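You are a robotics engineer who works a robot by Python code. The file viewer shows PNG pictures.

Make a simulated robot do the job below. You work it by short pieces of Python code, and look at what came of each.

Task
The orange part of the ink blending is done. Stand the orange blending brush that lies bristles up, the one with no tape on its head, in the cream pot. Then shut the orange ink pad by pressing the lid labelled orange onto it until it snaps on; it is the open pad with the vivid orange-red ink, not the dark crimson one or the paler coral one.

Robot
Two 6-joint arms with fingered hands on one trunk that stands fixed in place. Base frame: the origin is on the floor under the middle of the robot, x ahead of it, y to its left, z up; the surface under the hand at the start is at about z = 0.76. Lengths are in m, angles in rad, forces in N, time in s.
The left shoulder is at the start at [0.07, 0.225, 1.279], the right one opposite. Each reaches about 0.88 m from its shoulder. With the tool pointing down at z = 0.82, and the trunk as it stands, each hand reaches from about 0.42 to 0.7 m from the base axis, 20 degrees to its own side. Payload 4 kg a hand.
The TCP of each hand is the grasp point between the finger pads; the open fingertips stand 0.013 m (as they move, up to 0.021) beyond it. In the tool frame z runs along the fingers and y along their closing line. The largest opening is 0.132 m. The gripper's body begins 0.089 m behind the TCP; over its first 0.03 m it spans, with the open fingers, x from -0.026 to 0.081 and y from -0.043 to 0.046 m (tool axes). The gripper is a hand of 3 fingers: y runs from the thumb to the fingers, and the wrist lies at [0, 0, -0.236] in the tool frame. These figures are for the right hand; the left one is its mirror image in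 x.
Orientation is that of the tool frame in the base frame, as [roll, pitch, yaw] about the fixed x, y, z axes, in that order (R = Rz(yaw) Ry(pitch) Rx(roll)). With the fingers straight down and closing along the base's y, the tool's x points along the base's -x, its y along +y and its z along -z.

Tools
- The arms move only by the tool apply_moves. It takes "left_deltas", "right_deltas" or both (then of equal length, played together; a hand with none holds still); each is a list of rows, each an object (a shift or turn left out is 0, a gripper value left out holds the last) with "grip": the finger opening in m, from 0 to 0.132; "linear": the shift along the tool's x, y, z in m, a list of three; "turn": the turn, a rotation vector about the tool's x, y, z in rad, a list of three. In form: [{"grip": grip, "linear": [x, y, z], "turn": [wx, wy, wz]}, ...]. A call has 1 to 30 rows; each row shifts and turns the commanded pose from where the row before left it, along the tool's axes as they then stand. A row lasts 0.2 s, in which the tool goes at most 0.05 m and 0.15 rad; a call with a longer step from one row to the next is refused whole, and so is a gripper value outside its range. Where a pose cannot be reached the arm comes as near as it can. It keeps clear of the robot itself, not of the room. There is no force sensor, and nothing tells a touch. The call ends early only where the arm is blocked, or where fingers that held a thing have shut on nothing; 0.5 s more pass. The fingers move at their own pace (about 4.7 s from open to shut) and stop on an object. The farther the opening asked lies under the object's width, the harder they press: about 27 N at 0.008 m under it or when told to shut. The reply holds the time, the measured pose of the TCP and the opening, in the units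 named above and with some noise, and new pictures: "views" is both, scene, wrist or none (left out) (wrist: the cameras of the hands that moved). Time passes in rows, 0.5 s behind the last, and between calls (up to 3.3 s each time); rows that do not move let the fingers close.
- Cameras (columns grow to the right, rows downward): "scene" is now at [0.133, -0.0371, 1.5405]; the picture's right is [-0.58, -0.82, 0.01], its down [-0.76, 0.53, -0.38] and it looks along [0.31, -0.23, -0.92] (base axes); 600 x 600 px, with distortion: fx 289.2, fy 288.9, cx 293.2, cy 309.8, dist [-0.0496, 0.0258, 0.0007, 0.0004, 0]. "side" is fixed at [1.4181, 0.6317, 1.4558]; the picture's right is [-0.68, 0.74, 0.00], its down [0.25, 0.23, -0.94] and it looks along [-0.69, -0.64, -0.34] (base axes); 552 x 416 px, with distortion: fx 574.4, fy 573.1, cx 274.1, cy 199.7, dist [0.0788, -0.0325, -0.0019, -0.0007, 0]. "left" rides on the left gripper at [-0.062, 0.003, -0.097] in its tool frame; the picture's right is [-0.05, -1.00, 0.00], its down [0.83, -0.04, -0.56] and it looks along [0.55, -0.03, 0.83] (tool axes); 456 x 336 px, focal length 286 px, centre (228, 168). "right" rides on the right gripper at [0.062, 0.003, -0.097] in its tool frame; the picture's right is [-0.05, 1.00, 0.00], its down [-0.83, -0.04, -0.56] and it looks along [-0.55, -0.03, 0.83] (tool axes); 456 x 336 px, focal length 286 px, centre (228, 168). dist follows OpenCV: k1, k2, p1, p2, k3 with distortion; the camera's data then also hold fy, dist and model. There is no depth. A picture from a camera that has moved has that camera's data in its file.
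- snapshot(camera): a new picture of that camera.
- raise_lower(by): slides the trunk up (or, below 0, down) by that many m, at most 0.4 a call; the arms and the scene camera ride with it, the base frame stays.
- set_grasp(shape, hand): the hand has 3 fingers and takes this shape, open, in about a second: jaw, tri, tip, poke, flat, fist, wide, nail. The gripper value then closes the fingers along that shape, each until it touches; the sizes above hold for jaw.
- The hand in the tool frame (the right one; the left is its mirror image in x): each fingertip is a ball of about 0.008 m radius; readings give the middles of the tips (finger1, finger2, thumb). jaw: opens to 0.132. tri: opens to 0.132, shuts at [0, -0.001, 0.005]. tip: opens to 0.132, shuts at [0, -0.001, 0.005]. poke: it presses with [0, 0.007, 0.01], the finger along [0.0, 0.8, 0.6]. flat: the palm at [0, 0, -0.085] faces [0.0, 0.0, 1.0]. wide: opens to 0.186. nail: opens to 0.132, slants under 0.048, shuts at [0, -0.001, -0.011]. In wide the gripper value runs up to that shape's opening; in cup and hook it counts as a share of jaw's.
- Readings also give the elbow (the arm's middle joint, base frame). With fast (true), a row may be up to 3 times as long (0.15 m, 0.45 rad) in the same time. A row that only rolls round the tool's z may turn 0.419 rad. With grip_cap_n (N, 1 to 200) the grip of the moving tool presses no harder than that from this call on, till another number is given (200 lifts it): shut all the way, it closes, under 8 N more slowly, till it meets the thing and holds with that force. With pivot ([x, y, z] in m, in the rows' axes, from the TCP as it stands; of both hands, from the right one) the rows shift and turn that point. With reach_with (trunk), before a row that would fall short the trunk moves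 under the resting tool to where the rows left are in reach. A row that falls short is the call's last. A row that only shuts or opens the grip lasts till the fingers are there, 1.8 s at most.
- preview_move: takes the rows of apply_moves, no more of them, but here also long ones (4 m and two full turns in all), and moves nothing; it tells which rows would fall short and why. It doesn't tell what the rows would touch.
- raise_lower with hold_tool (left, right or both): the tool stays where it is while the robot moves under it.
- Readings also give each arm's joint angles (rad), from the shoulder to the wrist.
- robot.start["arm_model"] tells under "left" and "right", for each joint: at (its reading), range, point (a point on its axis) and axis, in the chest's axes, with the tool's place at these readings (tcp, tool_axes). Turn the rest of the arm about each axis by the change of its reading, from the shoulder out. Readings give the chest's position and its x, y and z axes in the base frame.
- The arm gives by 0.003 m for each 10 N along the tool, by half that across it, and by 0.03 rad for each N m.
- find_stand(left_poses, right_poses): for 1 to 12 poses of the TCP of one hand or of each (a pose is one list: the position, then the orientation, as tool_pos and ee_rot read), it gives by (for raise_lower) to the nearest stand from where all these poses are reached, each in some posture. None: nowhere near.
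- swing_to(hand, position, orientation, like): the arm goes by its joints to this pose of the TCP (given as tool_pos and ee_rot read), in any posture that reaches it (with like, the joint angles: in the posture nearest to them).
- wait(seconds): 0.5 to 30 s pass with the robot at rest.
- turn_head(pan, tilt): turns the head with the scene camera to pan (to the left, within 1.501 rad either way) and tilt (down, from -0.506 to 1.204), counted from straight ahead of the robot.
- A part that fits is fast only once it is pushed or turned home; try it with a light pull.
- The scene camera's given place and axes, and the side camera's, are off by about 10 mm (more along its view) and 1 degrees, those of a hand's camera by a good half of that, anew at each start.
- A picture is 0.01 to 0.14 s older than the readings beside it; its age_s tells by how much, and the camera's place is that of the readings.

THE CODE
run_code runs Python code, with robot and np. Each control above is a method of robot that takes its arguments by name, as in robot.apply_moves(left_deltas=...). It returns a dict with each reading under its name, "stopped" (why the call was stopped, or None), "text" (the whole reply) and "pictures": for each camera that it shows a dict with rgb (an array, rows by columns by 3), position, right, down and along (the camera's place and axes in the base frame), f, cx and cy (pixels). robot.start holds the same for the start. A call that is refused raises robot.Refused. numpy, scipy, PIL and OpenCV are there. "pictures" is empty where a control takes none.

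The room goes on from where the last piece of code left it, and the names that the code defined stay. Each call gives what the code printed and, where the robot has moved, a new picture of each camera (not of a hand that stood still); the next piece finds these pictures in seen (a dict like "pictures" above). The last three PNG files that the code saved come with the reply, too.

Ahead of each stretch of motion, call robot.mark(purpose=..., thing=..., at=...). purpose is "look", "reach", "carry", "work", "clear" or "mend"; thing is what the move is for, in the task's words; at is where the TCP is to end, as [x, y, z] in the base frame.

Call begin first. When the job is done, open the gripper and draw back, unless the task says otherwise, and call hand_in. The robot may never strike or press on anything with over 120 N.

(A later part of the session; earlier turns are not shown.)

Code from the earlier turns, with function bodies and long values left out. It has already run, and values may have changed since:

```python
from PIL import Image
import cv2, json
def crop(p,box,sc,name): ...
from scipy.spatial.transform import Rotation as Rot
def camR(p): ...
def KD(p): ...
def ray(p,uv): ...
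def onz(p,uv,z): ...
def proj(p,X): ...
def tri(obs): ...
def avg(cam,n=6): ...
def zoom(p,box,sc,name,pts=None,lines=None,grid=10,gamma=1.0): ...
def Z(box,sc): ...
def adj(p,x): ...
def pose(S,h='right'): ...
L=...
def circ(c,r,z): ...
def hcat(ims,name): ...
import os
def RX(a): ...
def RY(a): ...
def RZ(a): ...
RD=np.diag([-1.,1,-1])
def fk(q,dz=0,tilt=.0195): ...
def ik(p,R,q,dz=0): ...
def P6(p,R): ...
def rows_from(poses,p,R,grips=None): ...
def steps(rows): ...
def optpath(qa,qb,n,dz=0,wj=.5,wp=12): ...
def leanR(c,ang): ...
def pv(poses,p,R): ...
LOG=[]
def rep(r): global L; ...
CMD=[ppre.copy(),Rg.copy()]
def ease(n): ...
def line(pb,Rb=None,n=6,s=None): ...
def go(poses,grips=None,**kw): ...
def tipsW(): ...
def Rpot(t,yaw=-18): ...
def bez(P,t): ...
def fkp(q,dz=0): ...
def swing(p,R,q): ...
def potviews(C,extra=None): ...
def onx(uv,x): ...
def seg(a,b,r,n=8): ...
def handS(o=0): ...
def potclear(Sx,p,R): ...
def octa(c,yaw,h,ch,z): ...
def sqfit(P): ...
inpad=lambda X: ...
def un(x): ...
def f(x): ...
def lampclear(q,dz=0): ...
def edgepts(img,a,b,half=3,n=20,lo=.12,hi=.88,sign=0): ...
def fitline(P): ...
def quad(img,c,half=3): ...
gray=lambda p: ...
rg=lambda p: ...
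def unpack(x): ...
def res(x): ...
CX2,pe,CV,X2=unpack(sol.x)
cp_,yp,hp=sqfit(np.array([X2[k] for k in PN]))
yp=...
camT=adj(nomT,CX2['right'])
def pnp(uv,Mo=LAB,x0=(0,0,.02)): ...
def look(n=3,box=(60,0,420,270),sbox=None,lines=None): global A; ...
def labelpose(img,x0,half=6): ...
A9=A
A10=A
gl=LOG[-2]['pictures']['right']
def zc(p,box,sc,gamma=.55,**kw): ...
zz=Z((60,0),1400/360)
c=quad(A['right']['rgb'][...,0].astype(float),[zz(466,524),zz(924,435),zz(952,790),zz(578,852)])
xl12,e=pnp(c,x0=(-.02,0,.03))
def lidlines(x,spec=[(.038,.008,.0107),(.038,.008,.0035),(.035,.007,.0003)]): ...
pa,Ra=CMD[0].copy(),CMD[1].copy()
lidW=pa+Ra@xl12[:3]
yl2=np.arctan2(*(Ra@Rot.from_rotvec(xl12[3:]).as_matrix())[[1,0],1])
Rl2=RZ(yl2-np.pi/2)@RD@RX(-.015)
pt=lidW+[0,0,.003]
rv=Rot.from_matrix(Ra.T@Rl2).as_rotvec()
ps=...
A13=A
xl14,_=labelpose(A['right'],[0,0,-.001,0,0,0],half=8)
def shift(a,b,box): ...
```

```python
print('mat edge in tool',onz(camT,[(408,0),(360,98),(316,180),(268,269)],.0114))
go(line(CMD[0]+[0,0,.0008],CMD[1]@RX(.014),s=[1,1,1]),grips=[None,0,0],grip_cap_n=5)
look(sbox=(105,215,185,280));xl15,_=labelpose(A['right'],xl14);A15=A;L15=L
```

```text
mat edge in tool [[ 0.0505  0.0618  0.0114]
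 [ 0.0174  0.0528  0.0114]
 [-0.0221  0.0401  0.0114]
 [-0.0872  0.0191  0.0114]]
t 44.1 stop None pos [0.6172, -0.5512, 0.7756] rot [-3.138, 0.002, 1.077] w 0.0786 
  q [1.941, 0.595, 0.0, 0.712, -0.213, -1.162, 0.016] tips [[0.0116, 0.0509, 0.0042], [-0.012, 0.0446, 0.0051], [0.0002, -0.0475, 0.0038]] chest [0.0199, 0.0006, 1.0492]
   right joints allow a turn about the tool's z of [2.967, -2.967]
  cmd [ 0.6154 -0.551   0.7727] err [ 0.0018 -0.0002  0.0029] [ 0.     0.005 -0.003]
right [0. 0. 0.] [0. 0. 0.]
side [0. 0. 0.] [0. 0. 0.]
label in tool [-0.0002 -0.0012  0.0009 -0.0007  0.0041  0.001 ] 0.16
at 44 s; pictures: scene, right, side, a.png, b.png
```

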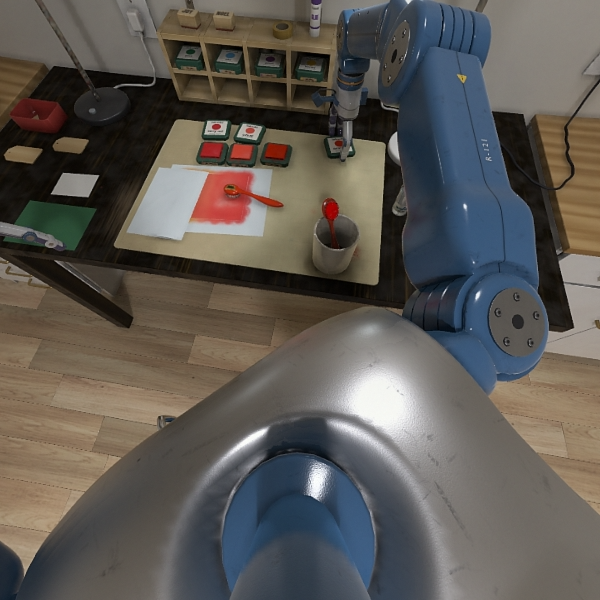

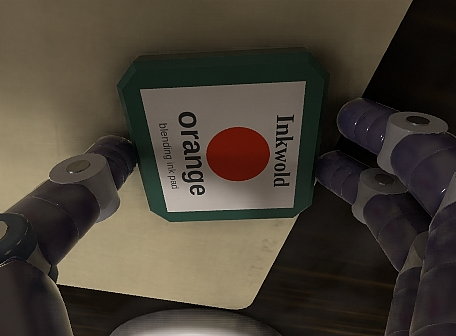

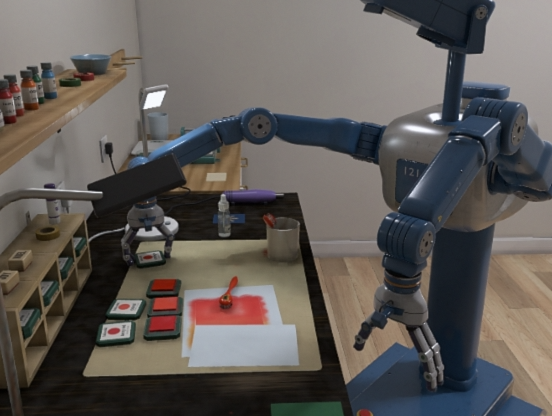

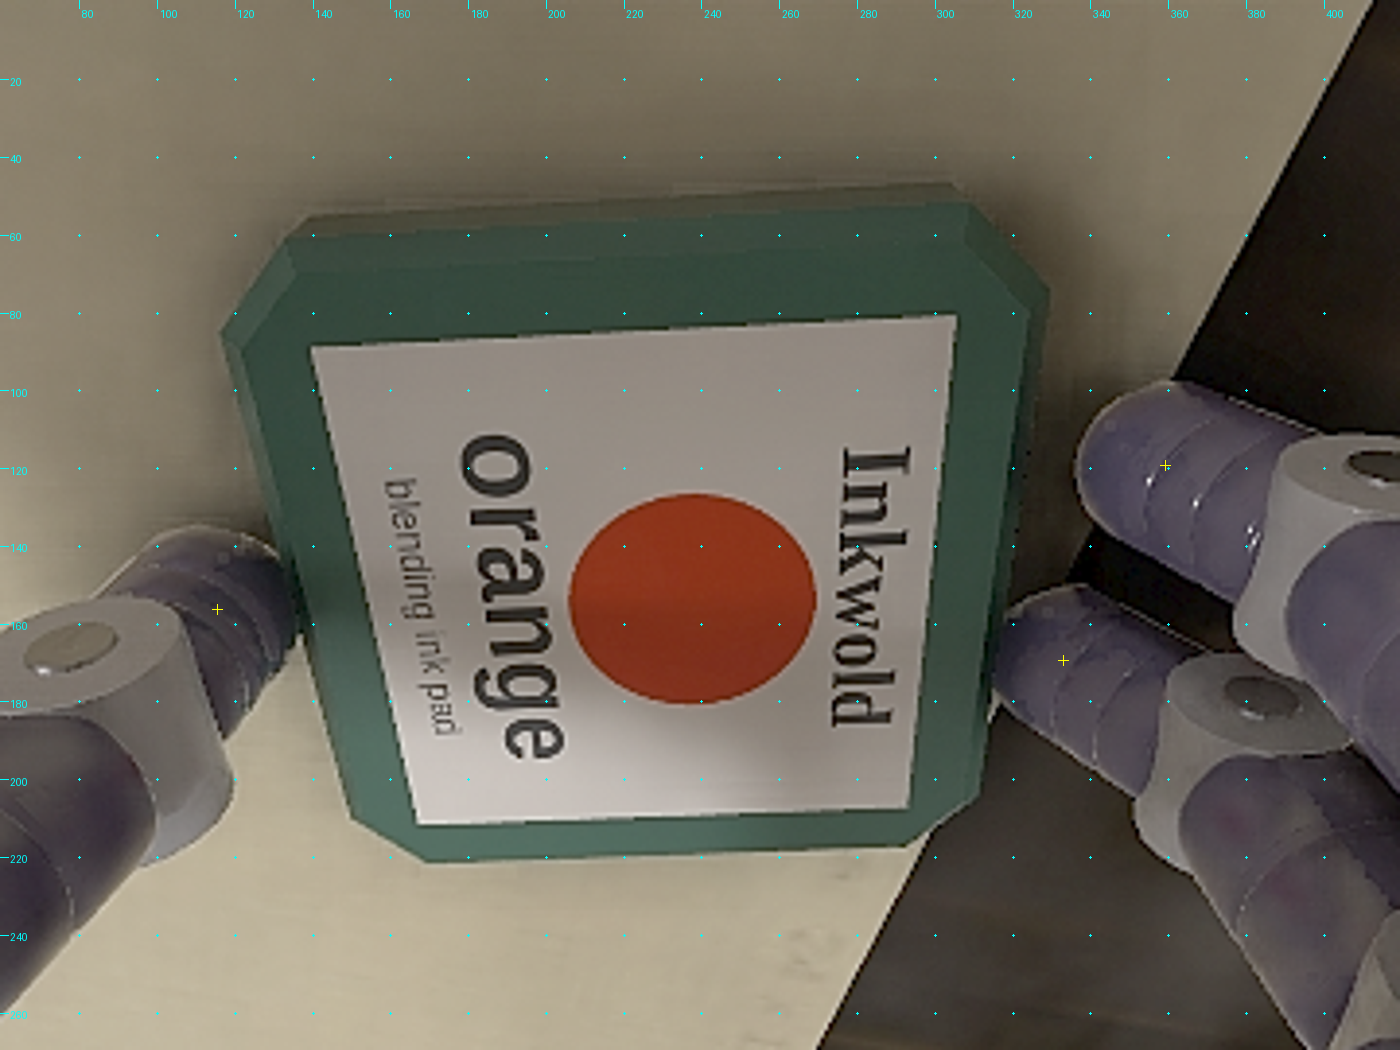

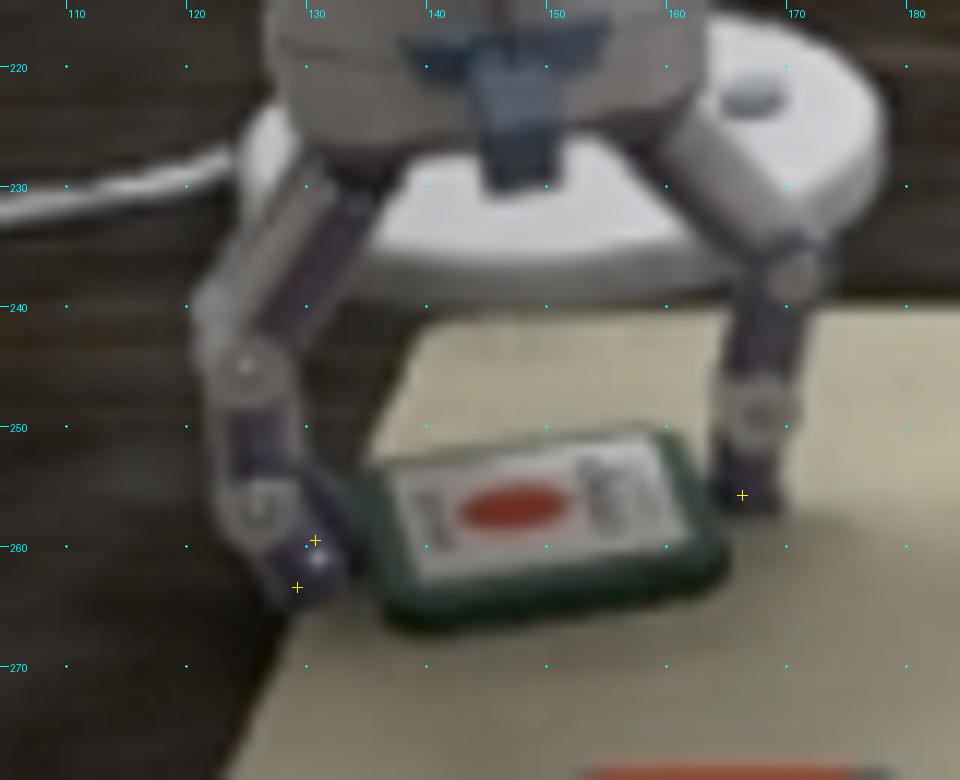

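```python
go(line(CMD[0]+[0,0,.0022],s=[1,1,1,1]))
look(sbox=(105,215,185,280));xl16,_=labelpose(A['right'],xl15);A16=A;L16=L
```

```text
t 45.0 stop None pos [0.6179, -0.5517, 0.7757] rot [3.141, 0.003, 1.073] w 0.0774 
  q [1.943, 0.595, 0.0, 0.712, -0.213, -1.162, 0.016] tips [[0.0116, 0.05, 0.0051], [-0.012, 0.0446, 0.0051], [-0.0002, -0.0457, 0.0034]] chest [0.0204, 0.0003, 1.0492]
   right joints allow a turn about the tool's z of [2.967, -2.967]
  cmd [ 0.6154 -0.551   0.7749] err [ 0.0025 -0.0007  0.0008] [-0.002  0.002 -0.007]
right [0. 0. 0.] [0. 0. 0.]
side [0. 0. 0.] [0. 0. 0.]
label in tool [-0.0002 -0.001   0.0008 -0.0017  0.0049  0.0063] 0.13
at 45 s; pictures: scene, side, a.png, b.png
```

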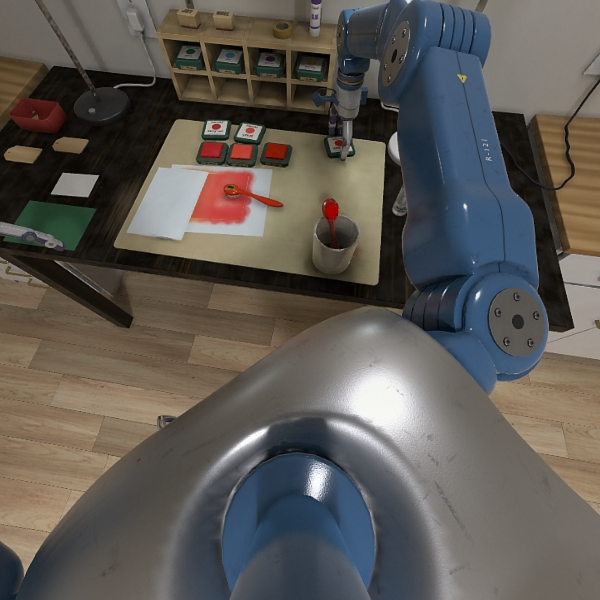

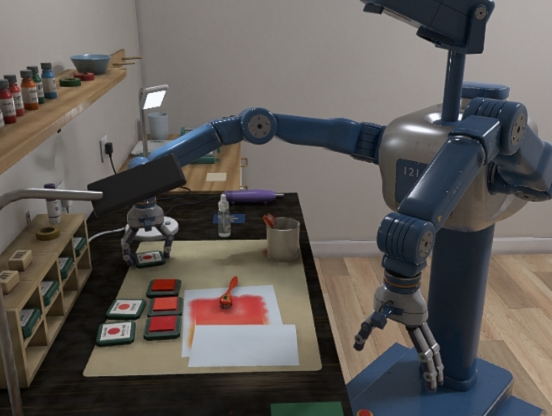

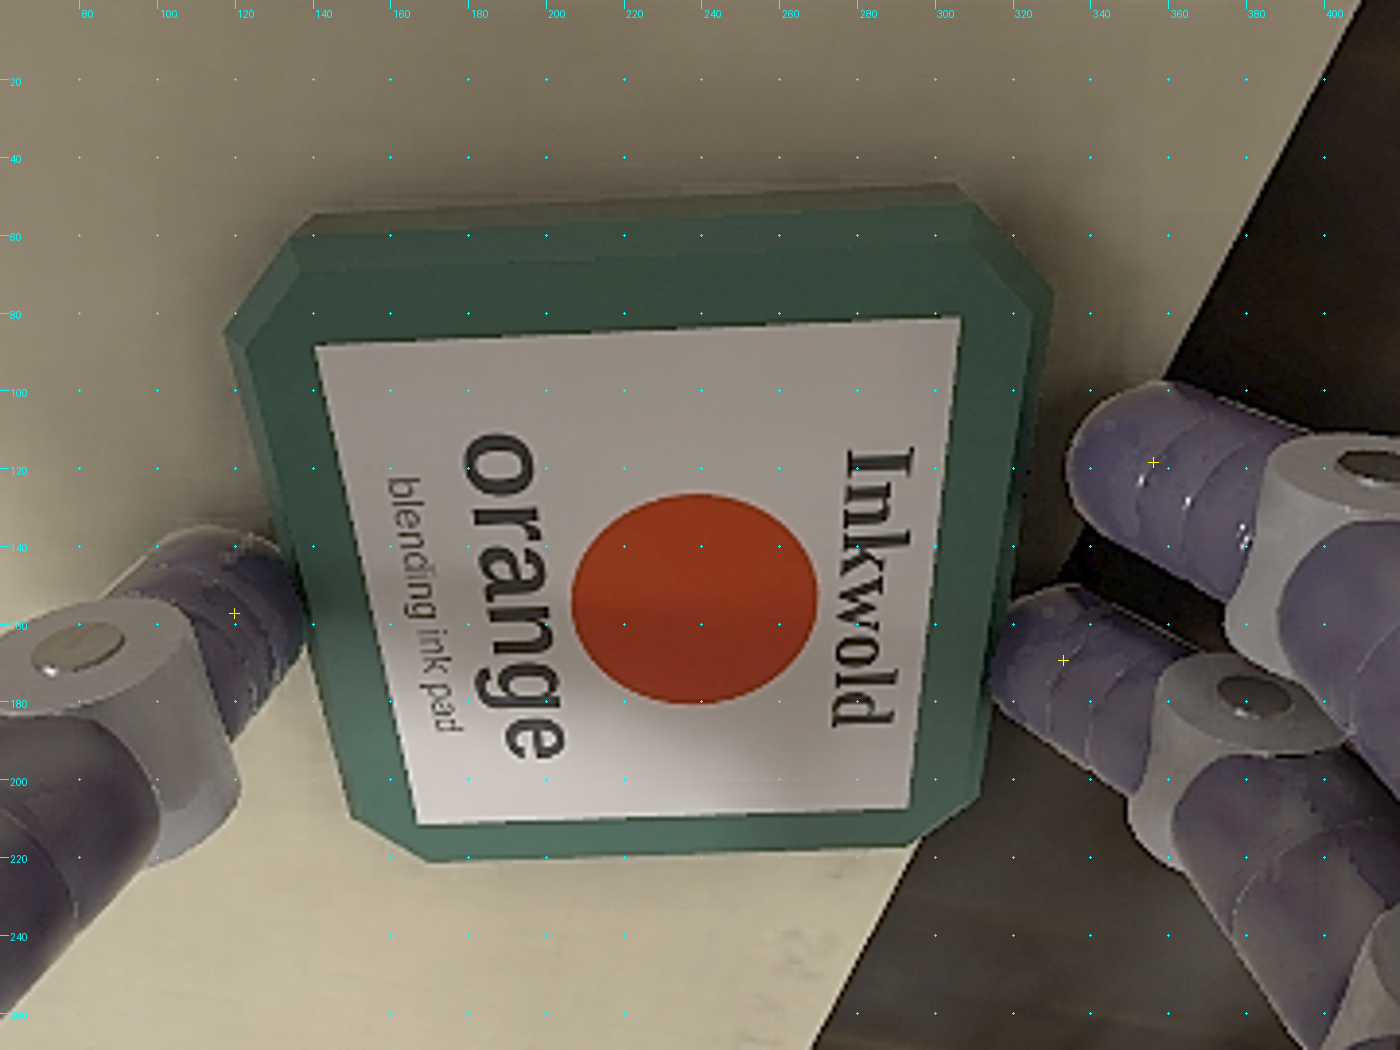

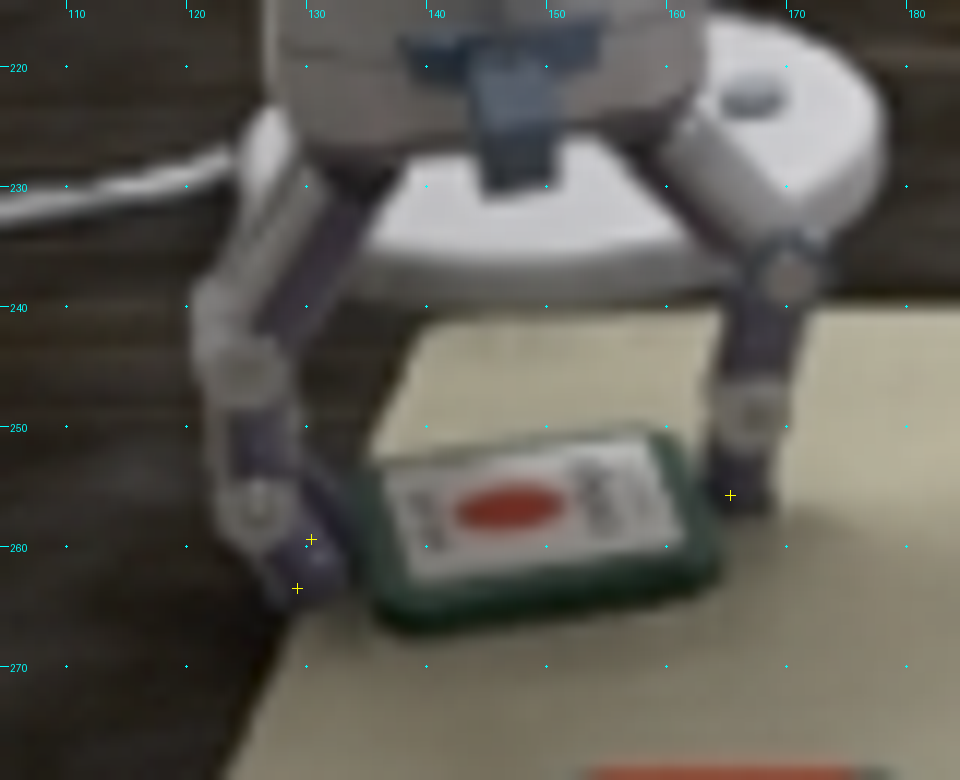

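```python
go(line(CMD[0]+[0,0,.0015],CMD[1]@RX(-.008),s=[1,1,1,1,1]),grips=0)
look(sbox=(105,215,185,280));xl17,_=labelpose(A['right'],xl16);A17=A;L17=L
```

```text
t 46.1 stop None pos [0.6169, -0.5509, 0.7765] rot [3.135, 0.0, 1.081] w 0.0732 
  q [1.96, 0.599, 0.0, 0.74, -0.225, -1.145, 0.017] tips [[0.0123, 0.0438, 0.0052], [-0.0121, 0.0429, 0.0066], [-0.0002, -0.0457, 0.0034]] chest [0.0203, 0.0002, 1.0492]
   right joints allow a turn about the tool's z of [2.967, -2.967]
  cmd [ 0.6154 -0.551   0.7764] err [0.0015 0.0001 0.0001] [0.001 0.002 0.001]
right [0. 0. 0.] [0. 0. 0.]
side [0. 0. 0.] [0. 0. 0.]
label in tool [-0.0002 -0.0012  0.0011  0.0007 -0.0011  0.0103] 0.19
at 46 s; pictures: scene, right, side, a.png, b.png
```

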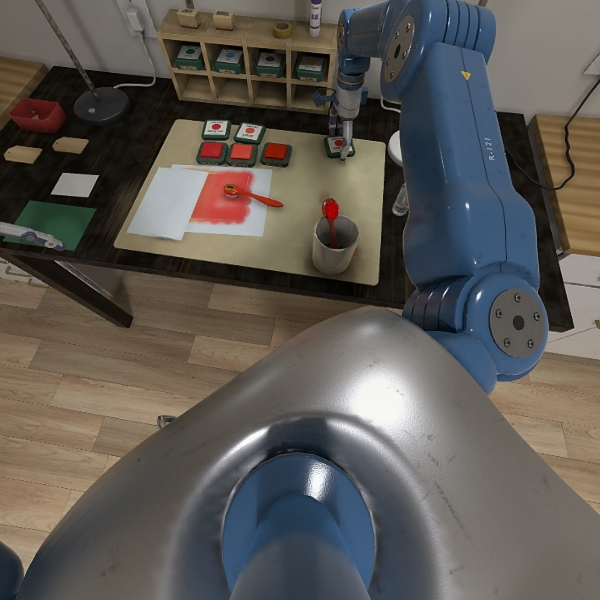

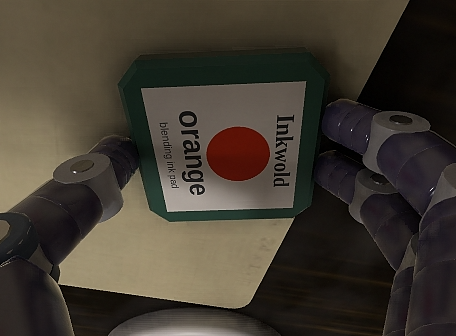

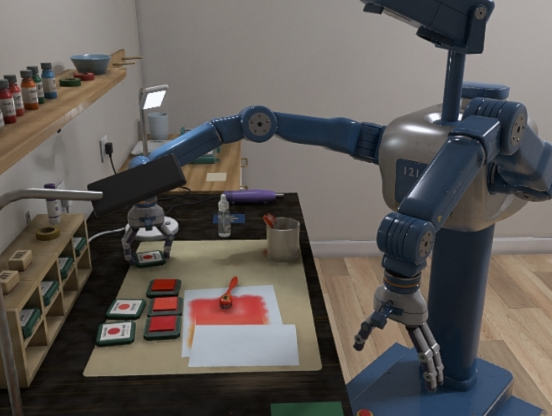

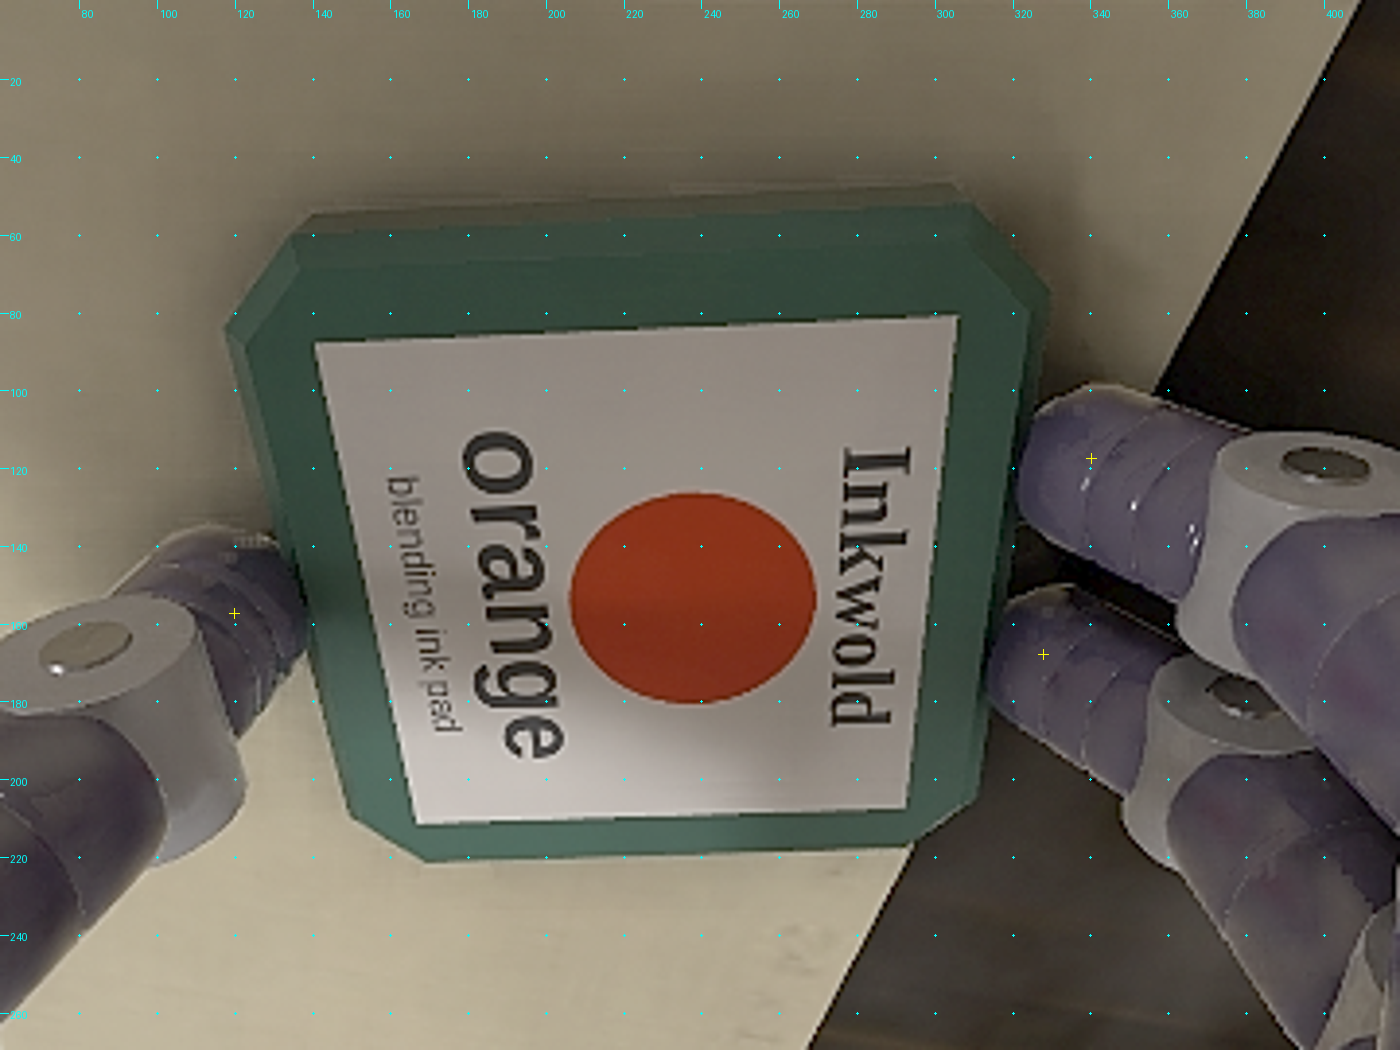

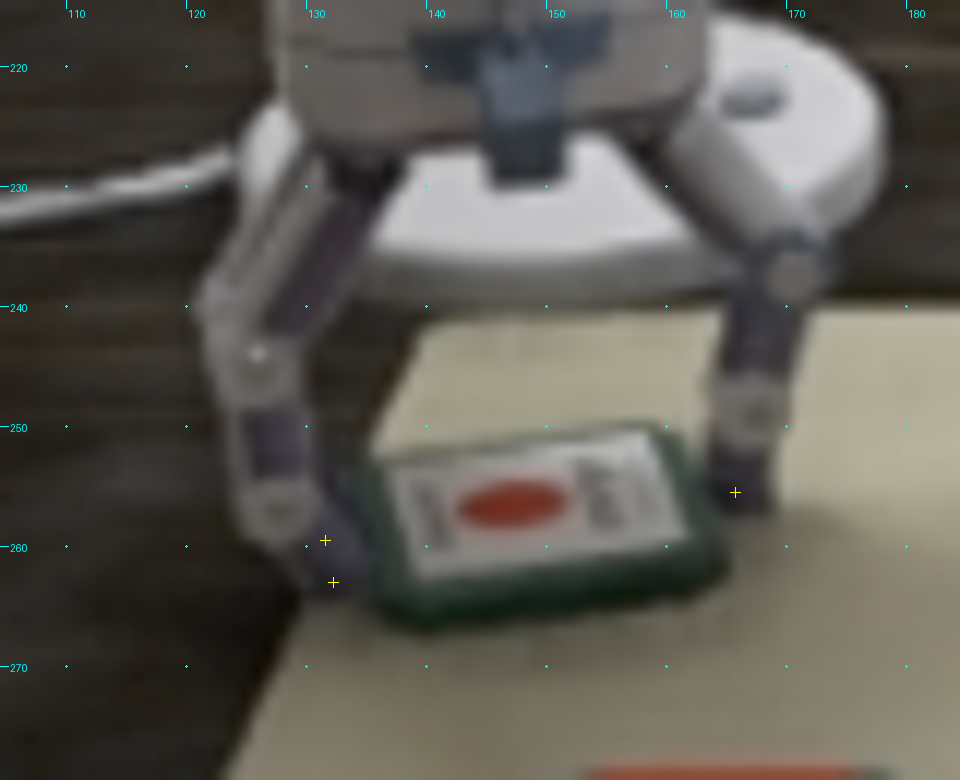

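```python
robot.mark(purpose='carry',thing='lid labelled orange onto the orange ink pad',at=[float(cp_[0]),float(cp_[1]),.786])
Rp=RZ(yp-np.pi/2)@RD@RZ(-.01)@RX(-.004)
pw1=np.r_[cp_[:2],.785]-Rp[:,0]*.102+Rp[:,1]*.018
rv=Rot.from_matrix(CMD[1].T@Rp).as_rotvec()
pa=CMD[0]+[0,0,.004]
ps=[(pa,CMD[1])]+[(pa+(pw1-pa)*s,CMD[1]@Rot.from_rotvec(rv*s).as_matrix()) for s in ease(8)]
t=pv(ps,*CMD);print(t)
go(ps,grips=0)
look(sbox=(115,230,205,310));A18=A;L18=L;xl18,_=labelpose(A['right'],xl17)
```

```text
every row is in reach
t 48.4 stop None pos [0.6297, -0.479, 0.785] rot [3.136, -0.001, 0.797] w 0.0732 
  q [2.073, 0.497, 0.0, 0.96, -0.258, -1.052, 0.454] tips [[0.0123, 0.0438, 0.0052], [-0.0121, 0.0429, 0.0066], [-0.0002, -0.0457, 0.0034]] chest [0.0204, 0.0002, 1.0492]
   right joints allow a turn about the tool's z of [2.443, -3.316]
  cmd [ 0.63   -0.4785  0.7851] err [-0.0003 -0.0005 -0.0001] [-0.    -0.002  0.004]
right [0. 0. 0.] [0. 0. 0.]
side [0. 0. 0.] [0. 0. 0.]
label in tool [-0.0001 -0.0012  0.001   0.0002 -0.0006  0.0104] 0.17
at 48 s; pictures: scene, right, side, a.png, b.png
```

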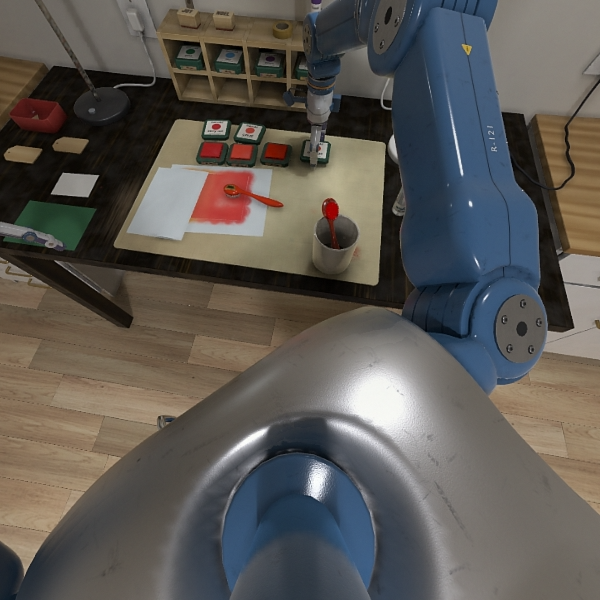

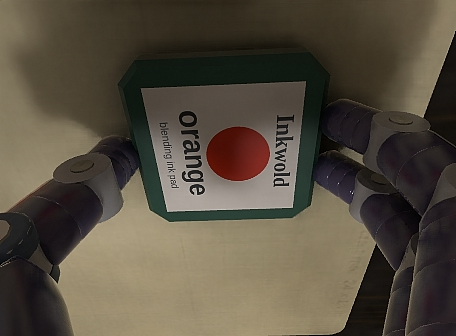

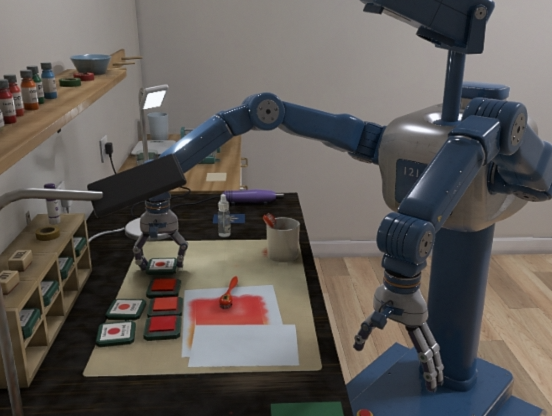

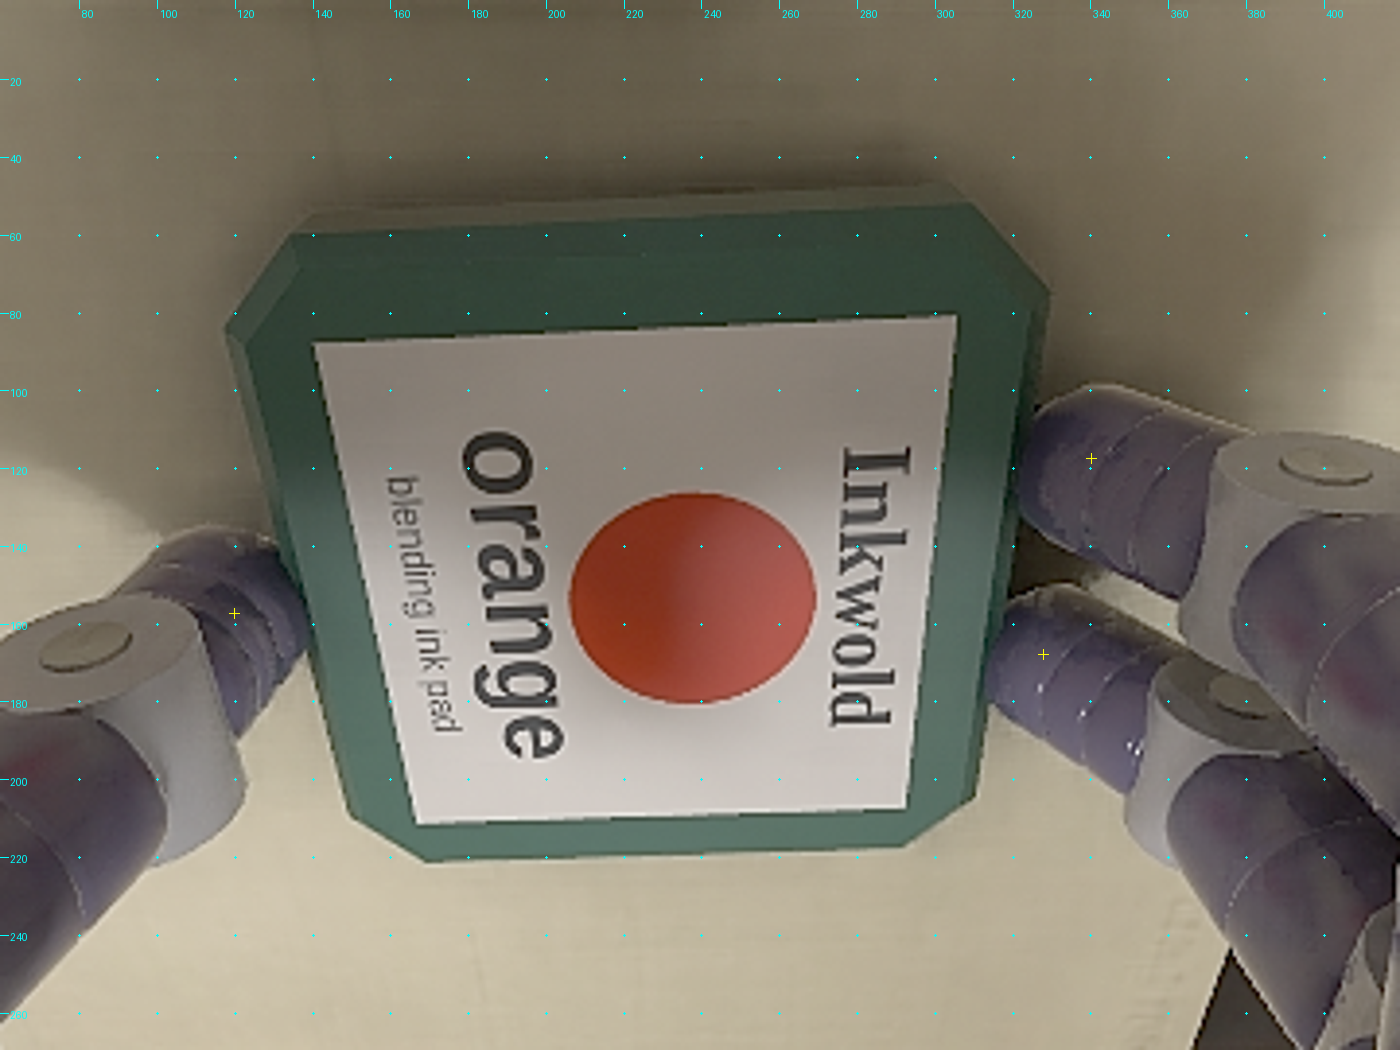

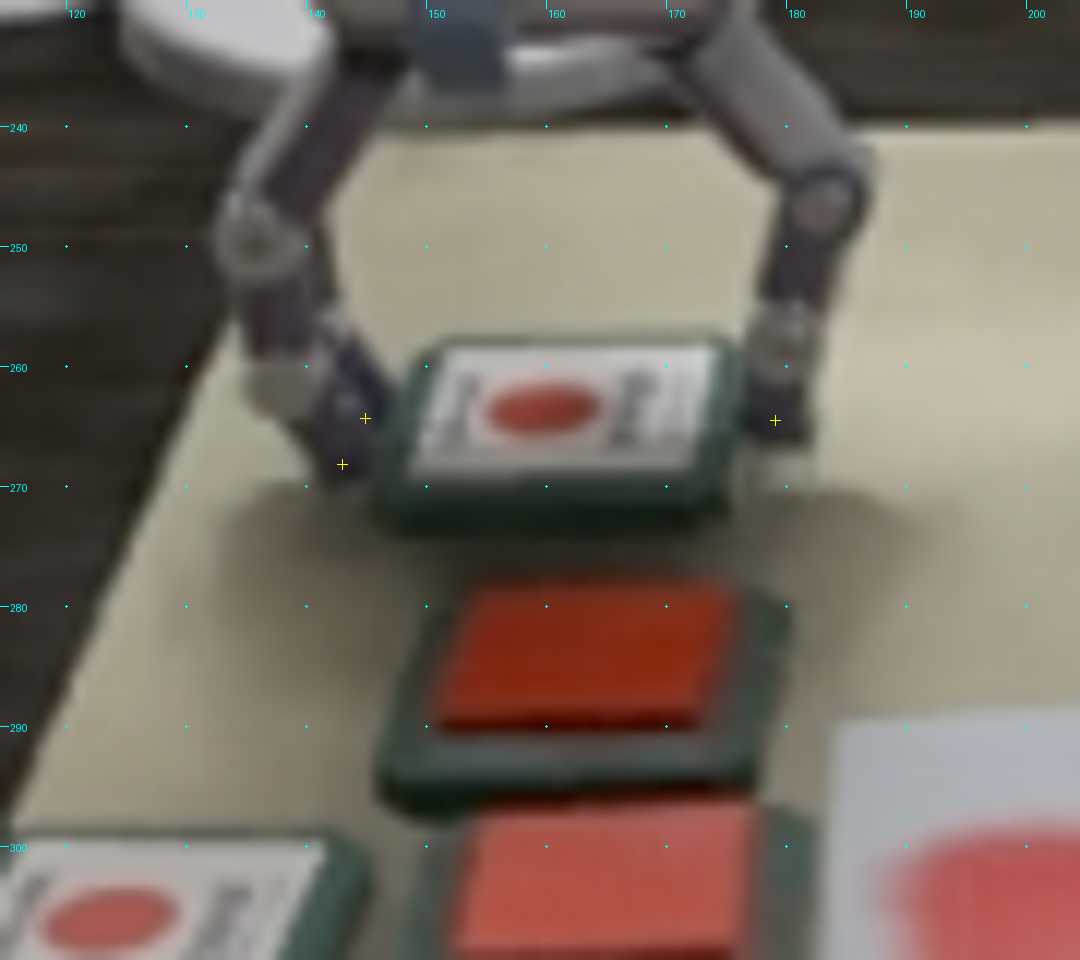

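```python
pw=np.r_[cp_[:2],.801]-Rp[:,0]*.019+Rp[:,1]*.0012
ps=[(bez([CMD[0],CMD[0]+Rp[:,0]*.012+[0,0,.018],pw-Rp[:,0]*.05+[0,0,.004],pw],s),Rp) for s in ease(7)]
print([((p-cp_)@Rp[:,0]).round(3) for p,_ in ps],[p[2].round(4) for p,_ in ps],pv(ps,*CMD))
go(ps,grips=0)
look(sbox=(125,240,205,310));A19=A;L19=L;xl19,_=labelpose(A['right'],xl17)
zoom(A['right'],(105,0,345,110),6,'c.png',gamma=.6)
```

```text
[np.float64(-0.1), np.float64(-0.094), np.float64(-0.082), np.float64(-0.066), np.float64(-0.045), np.float64(-0.027), np.float64(-0.019)] [np.float64(0.7879), np.float64(0.794), np.float64(0.7995), np.float64(0.8024), np.float64(0.8026), np.float64(0.8016), np.float64(0.801)] every row is in reach
t 50.3 stop None pos [0.677, -0.4075, 0.8032] rot [3.136, 0.0, 0.795] w 0.0732 
  q [1.99, 0.326, 0.0, 0.796, -0.138, -1.152, 0.527] tips [[0.0123, 0.0438, 0.0052], [-0.0121, 0.0429, 0.0066], [-0.0002, -0.0457, 0.0034]] chest [0.0204, 0.0001, 1.0492]
   right joints allow a turn about the tool's z of [2.443, -3.491]
  cmd [ 0.6763 -0.4076  0.801 ] err [0.0007 0.0001 0.0022] [-0.001 -0.001  0.002]
right [0. 0. 0.] [0. 0. 0.]
side [0. 0. 0.] [0. 0. 0.]
label in tool [-0.0002 -0.0012  0.0011  0.0001 -0.0009  0.0103] 0.17
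at 50 s; pictures: scene, right, side, a.png, b.png, c.png
```

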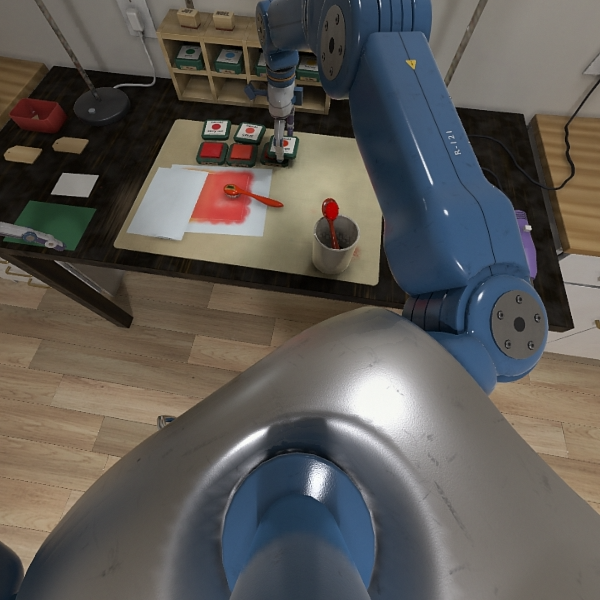

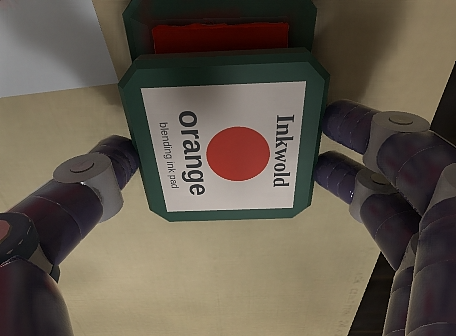

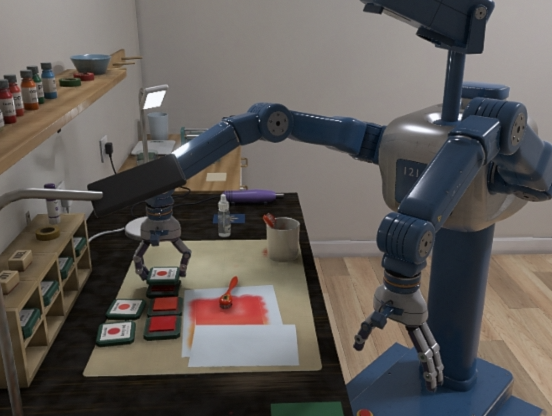

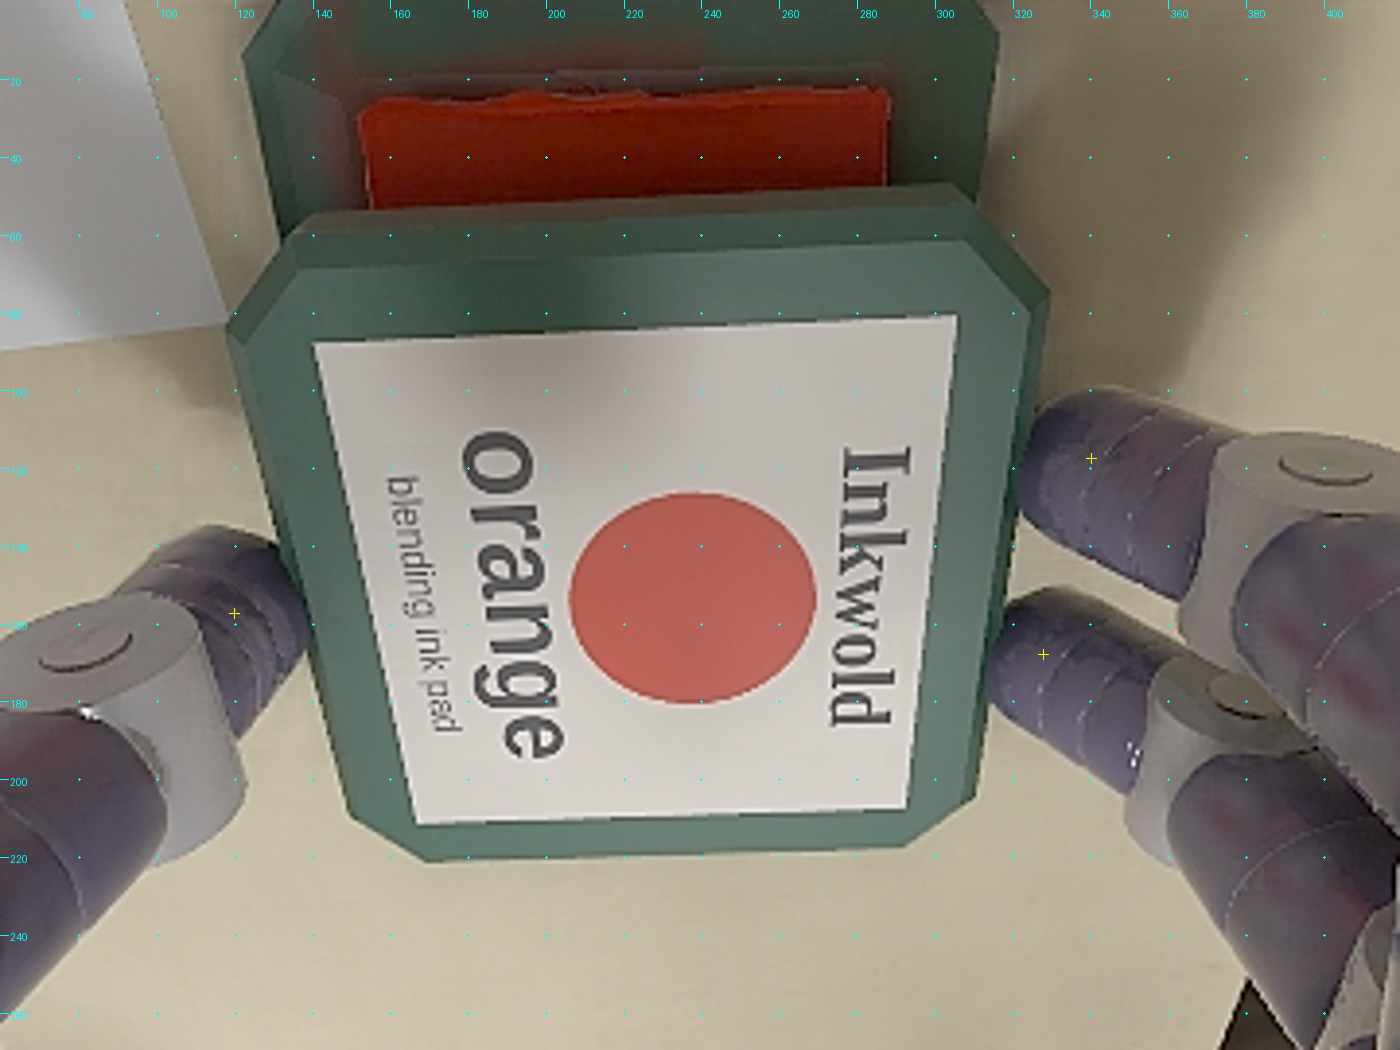

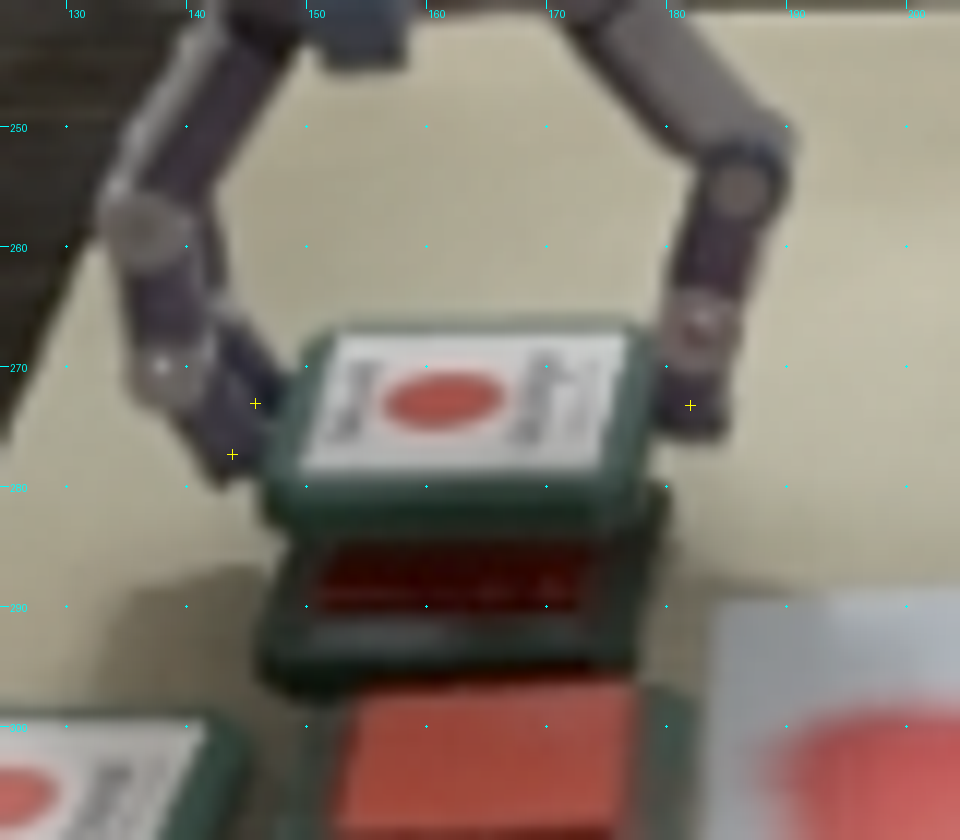

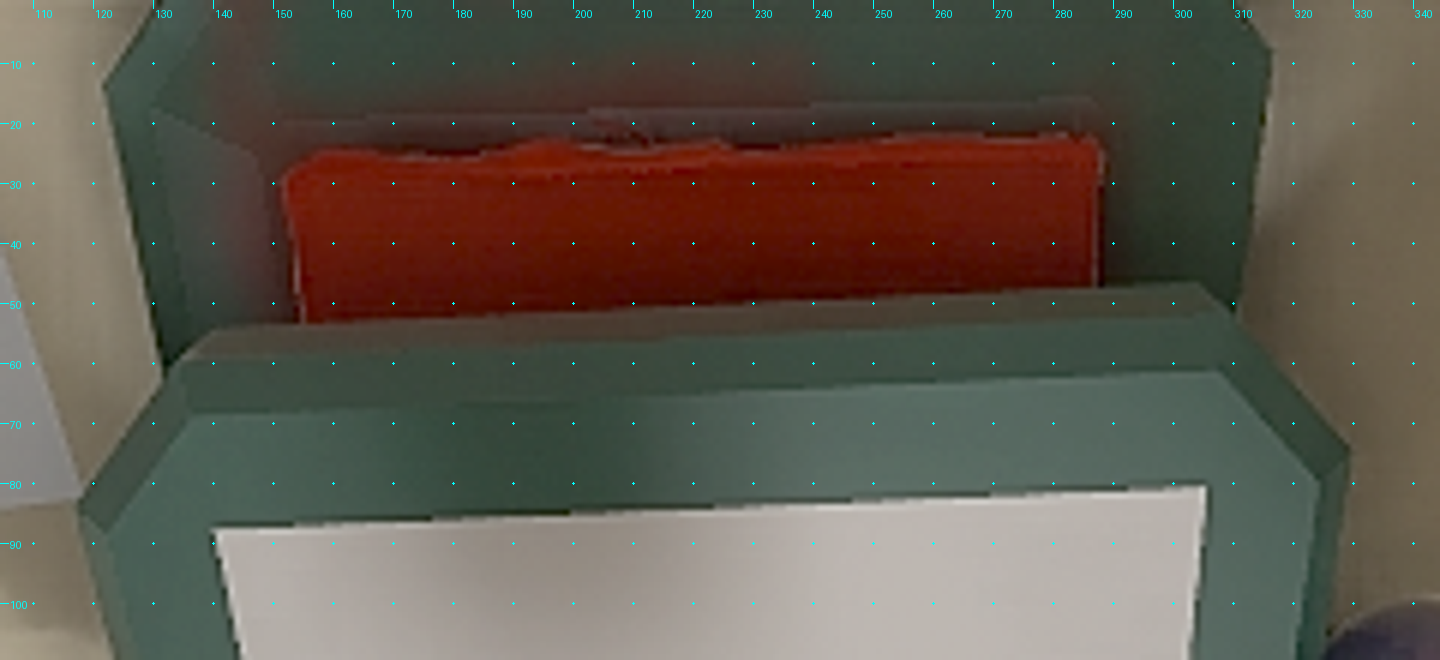

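```python
z19=Z((105,0),6)
def corner(img,a,c,b,half=2):
    l1=fitline(edgepts(img,a,c,half,n=8,lo=.1,hi=.8));l2=fitline(edgepts(img,b,c,half,n=8,lo=.1,hi=.8));o=np.cross(l1,l2);return o[:2]/o[2]
im=A['right']['rgb'][...,0].astype(float)
bc=np.array([corner(im,z19(150,8),z19(103,88),z19(158,360)),corner(im,z19(1236,8),z19(1272,48),z19(1238,300))])
lc=np.array([corner(im,z19(160,385),z19(78,501),z19(115,650)),corner(im,z19(1245,325),z19(1351,452),z19(1325,650))])
print(bc,lc)
def pair(uv,wd=.076):
    P=onz(camT,uv,0.0);k=wd/np.linalg.norm(P[1]-P[0]);P=camT['position']+(P-camT['position'])*k
    dv=P[1]-P[0];yaw=np.arctan2(-dv[0],dv[1]);return P.mean(0),yaw
mb,yb=pair(bc);ml,yl_=pair(lc);print(mb,yb,ml,yl_)
cb=mb-.030*RZ(yb)[:,0];cll=ml-.030*RZ(yl_)[:,0];print('base centre',cb,'lid centre',cll,'diff',cb-cll,'yaw',yb-yl_)
mi,yi=pair([z19(283,183),z19(1103,153)],.0513);print('ink',mi-.02565*RZ(yi)[:,0],yi)
print('side edges',onz(camT,[bc[0],z19(161,370),bc[1],z19(1236,312)],mb[2]))
p,R=pose(L);print('BA pad in tool',R.T@(cp_-p),'paper',R.T@(X2['paper']-p),onz(camT,[z19(85,496)],.0377))
```

```text
[[121.6749  13.548 ]
 [316.8835   8.4636]] [[116.7255  84.02  ]
 [329.5062  74.3408]]
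[ 0.0492 -0.0015  0.0281] 0.028734428408469796 [ 0.0297 -0.0011  0.0041] 0.0062673246297390165
base centre [ 0.0192 -0.0024  0.0281] lid centre [-0.0003 -0.0013  0.0041] diff [ 0.0194 -0.0011  0.024 ] yaw 0.02246710377873078
ink [ 0.0187 -0.0018  0.0201] 0.018516439484369387
side edges [[ 0.0503 -0.0395  0.0281]
 [ 0.0324 -0.04    0.0281]
 [ 0.0481  0.0364  0.0281]
 [ 0.0323  0.0357  0.0281]]
BA pad in tool [ 0.0184 -0.0016  0.0197] paper [ 0.0208 -0.0517  0.0374] [[ 0.0211 -0.0516  0.0377]]
at 50 s; pictures: none, as the robot has not moved
```

```python
pc=CMD[0]+CMD[1]@[.0192,-.0009,0];pc[2]=CMD[0][2]-.011;Rc=CMD[1]@RZ(.017)
rv=np.array([0,0,.017]);pa=CMD[0].copy()
ps=[(np.r_[(pa+(pc-pa)*a)[:2],(pa+(pc-pa)*b)[2]],CMD[1]@Rot.from_rotvec(rv*a).as_matrix()) for a,b in [(.25,.05),(.65,.2),(.92,.45),(1,.78),(1,1)]]
robot.mark(purpose='carry',thing='lid labelled orange onto the orange ink pad',at=[float(pc[0]),float(pc[1]),.786])
go(ps,grips=0)
look(sbox=(125,250,205,320));A20=A;L20=L;xl20,_=labelpose(A['right'],xl17)
ln=lambda x,z,yaw:proj(camT,octa(x[:2],yaw,.038,.008,z))
i1=zc(A['right'],(105,0,345,110),6);i2=zc(A['right'],(105,0,345,110),6,lines=[ln(xl20,z,xl20[5]) for z in [.0118,.017,.0267]])
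def vcat(ims,name):
    o=Image.new('RGB',(max(i.width for i in ims),sum(i.height for i in ims)));y=0
    for i in ims:o.paste(i,(0,y));y+=i.height
    o.save(name)
vcat([i1,i2],'c.png')
```

```text
t 51.8 stop None pos [0.6896, -0.3932, 0.7915] rot [3.141, 0.006, 0.776] w 0.0732 
  q [1.899, 0.288, 0.0, 0.667, -0.099, -1.206, 0.557] tips [[0.0123, 0.0438, 0.0052], [-0.0121, 0.0429, 0.0066], [-0.0002, -0.0457, 0.0034]] chest [0.0201, 0.0002, 1.0492]
   right joints allow a turn about the tool's z of [2.443, -3.491]
  cmd [ 0.6892 -0.3933  0.79  ] err [0.0004 0.0001 0.0015] [-0.002  0.007  0.   ]
right [0. 0. 0.] [0. 0. 0.]
side [0. 0. 0.] [0. 0. 0.]
label in tool [-0.0002 -0.0012  0.0011 -0.0002 -0.0009  0.0102] 0.14
at 52 s; pictures: scene, right, side, a.png, b.png, c.png
```

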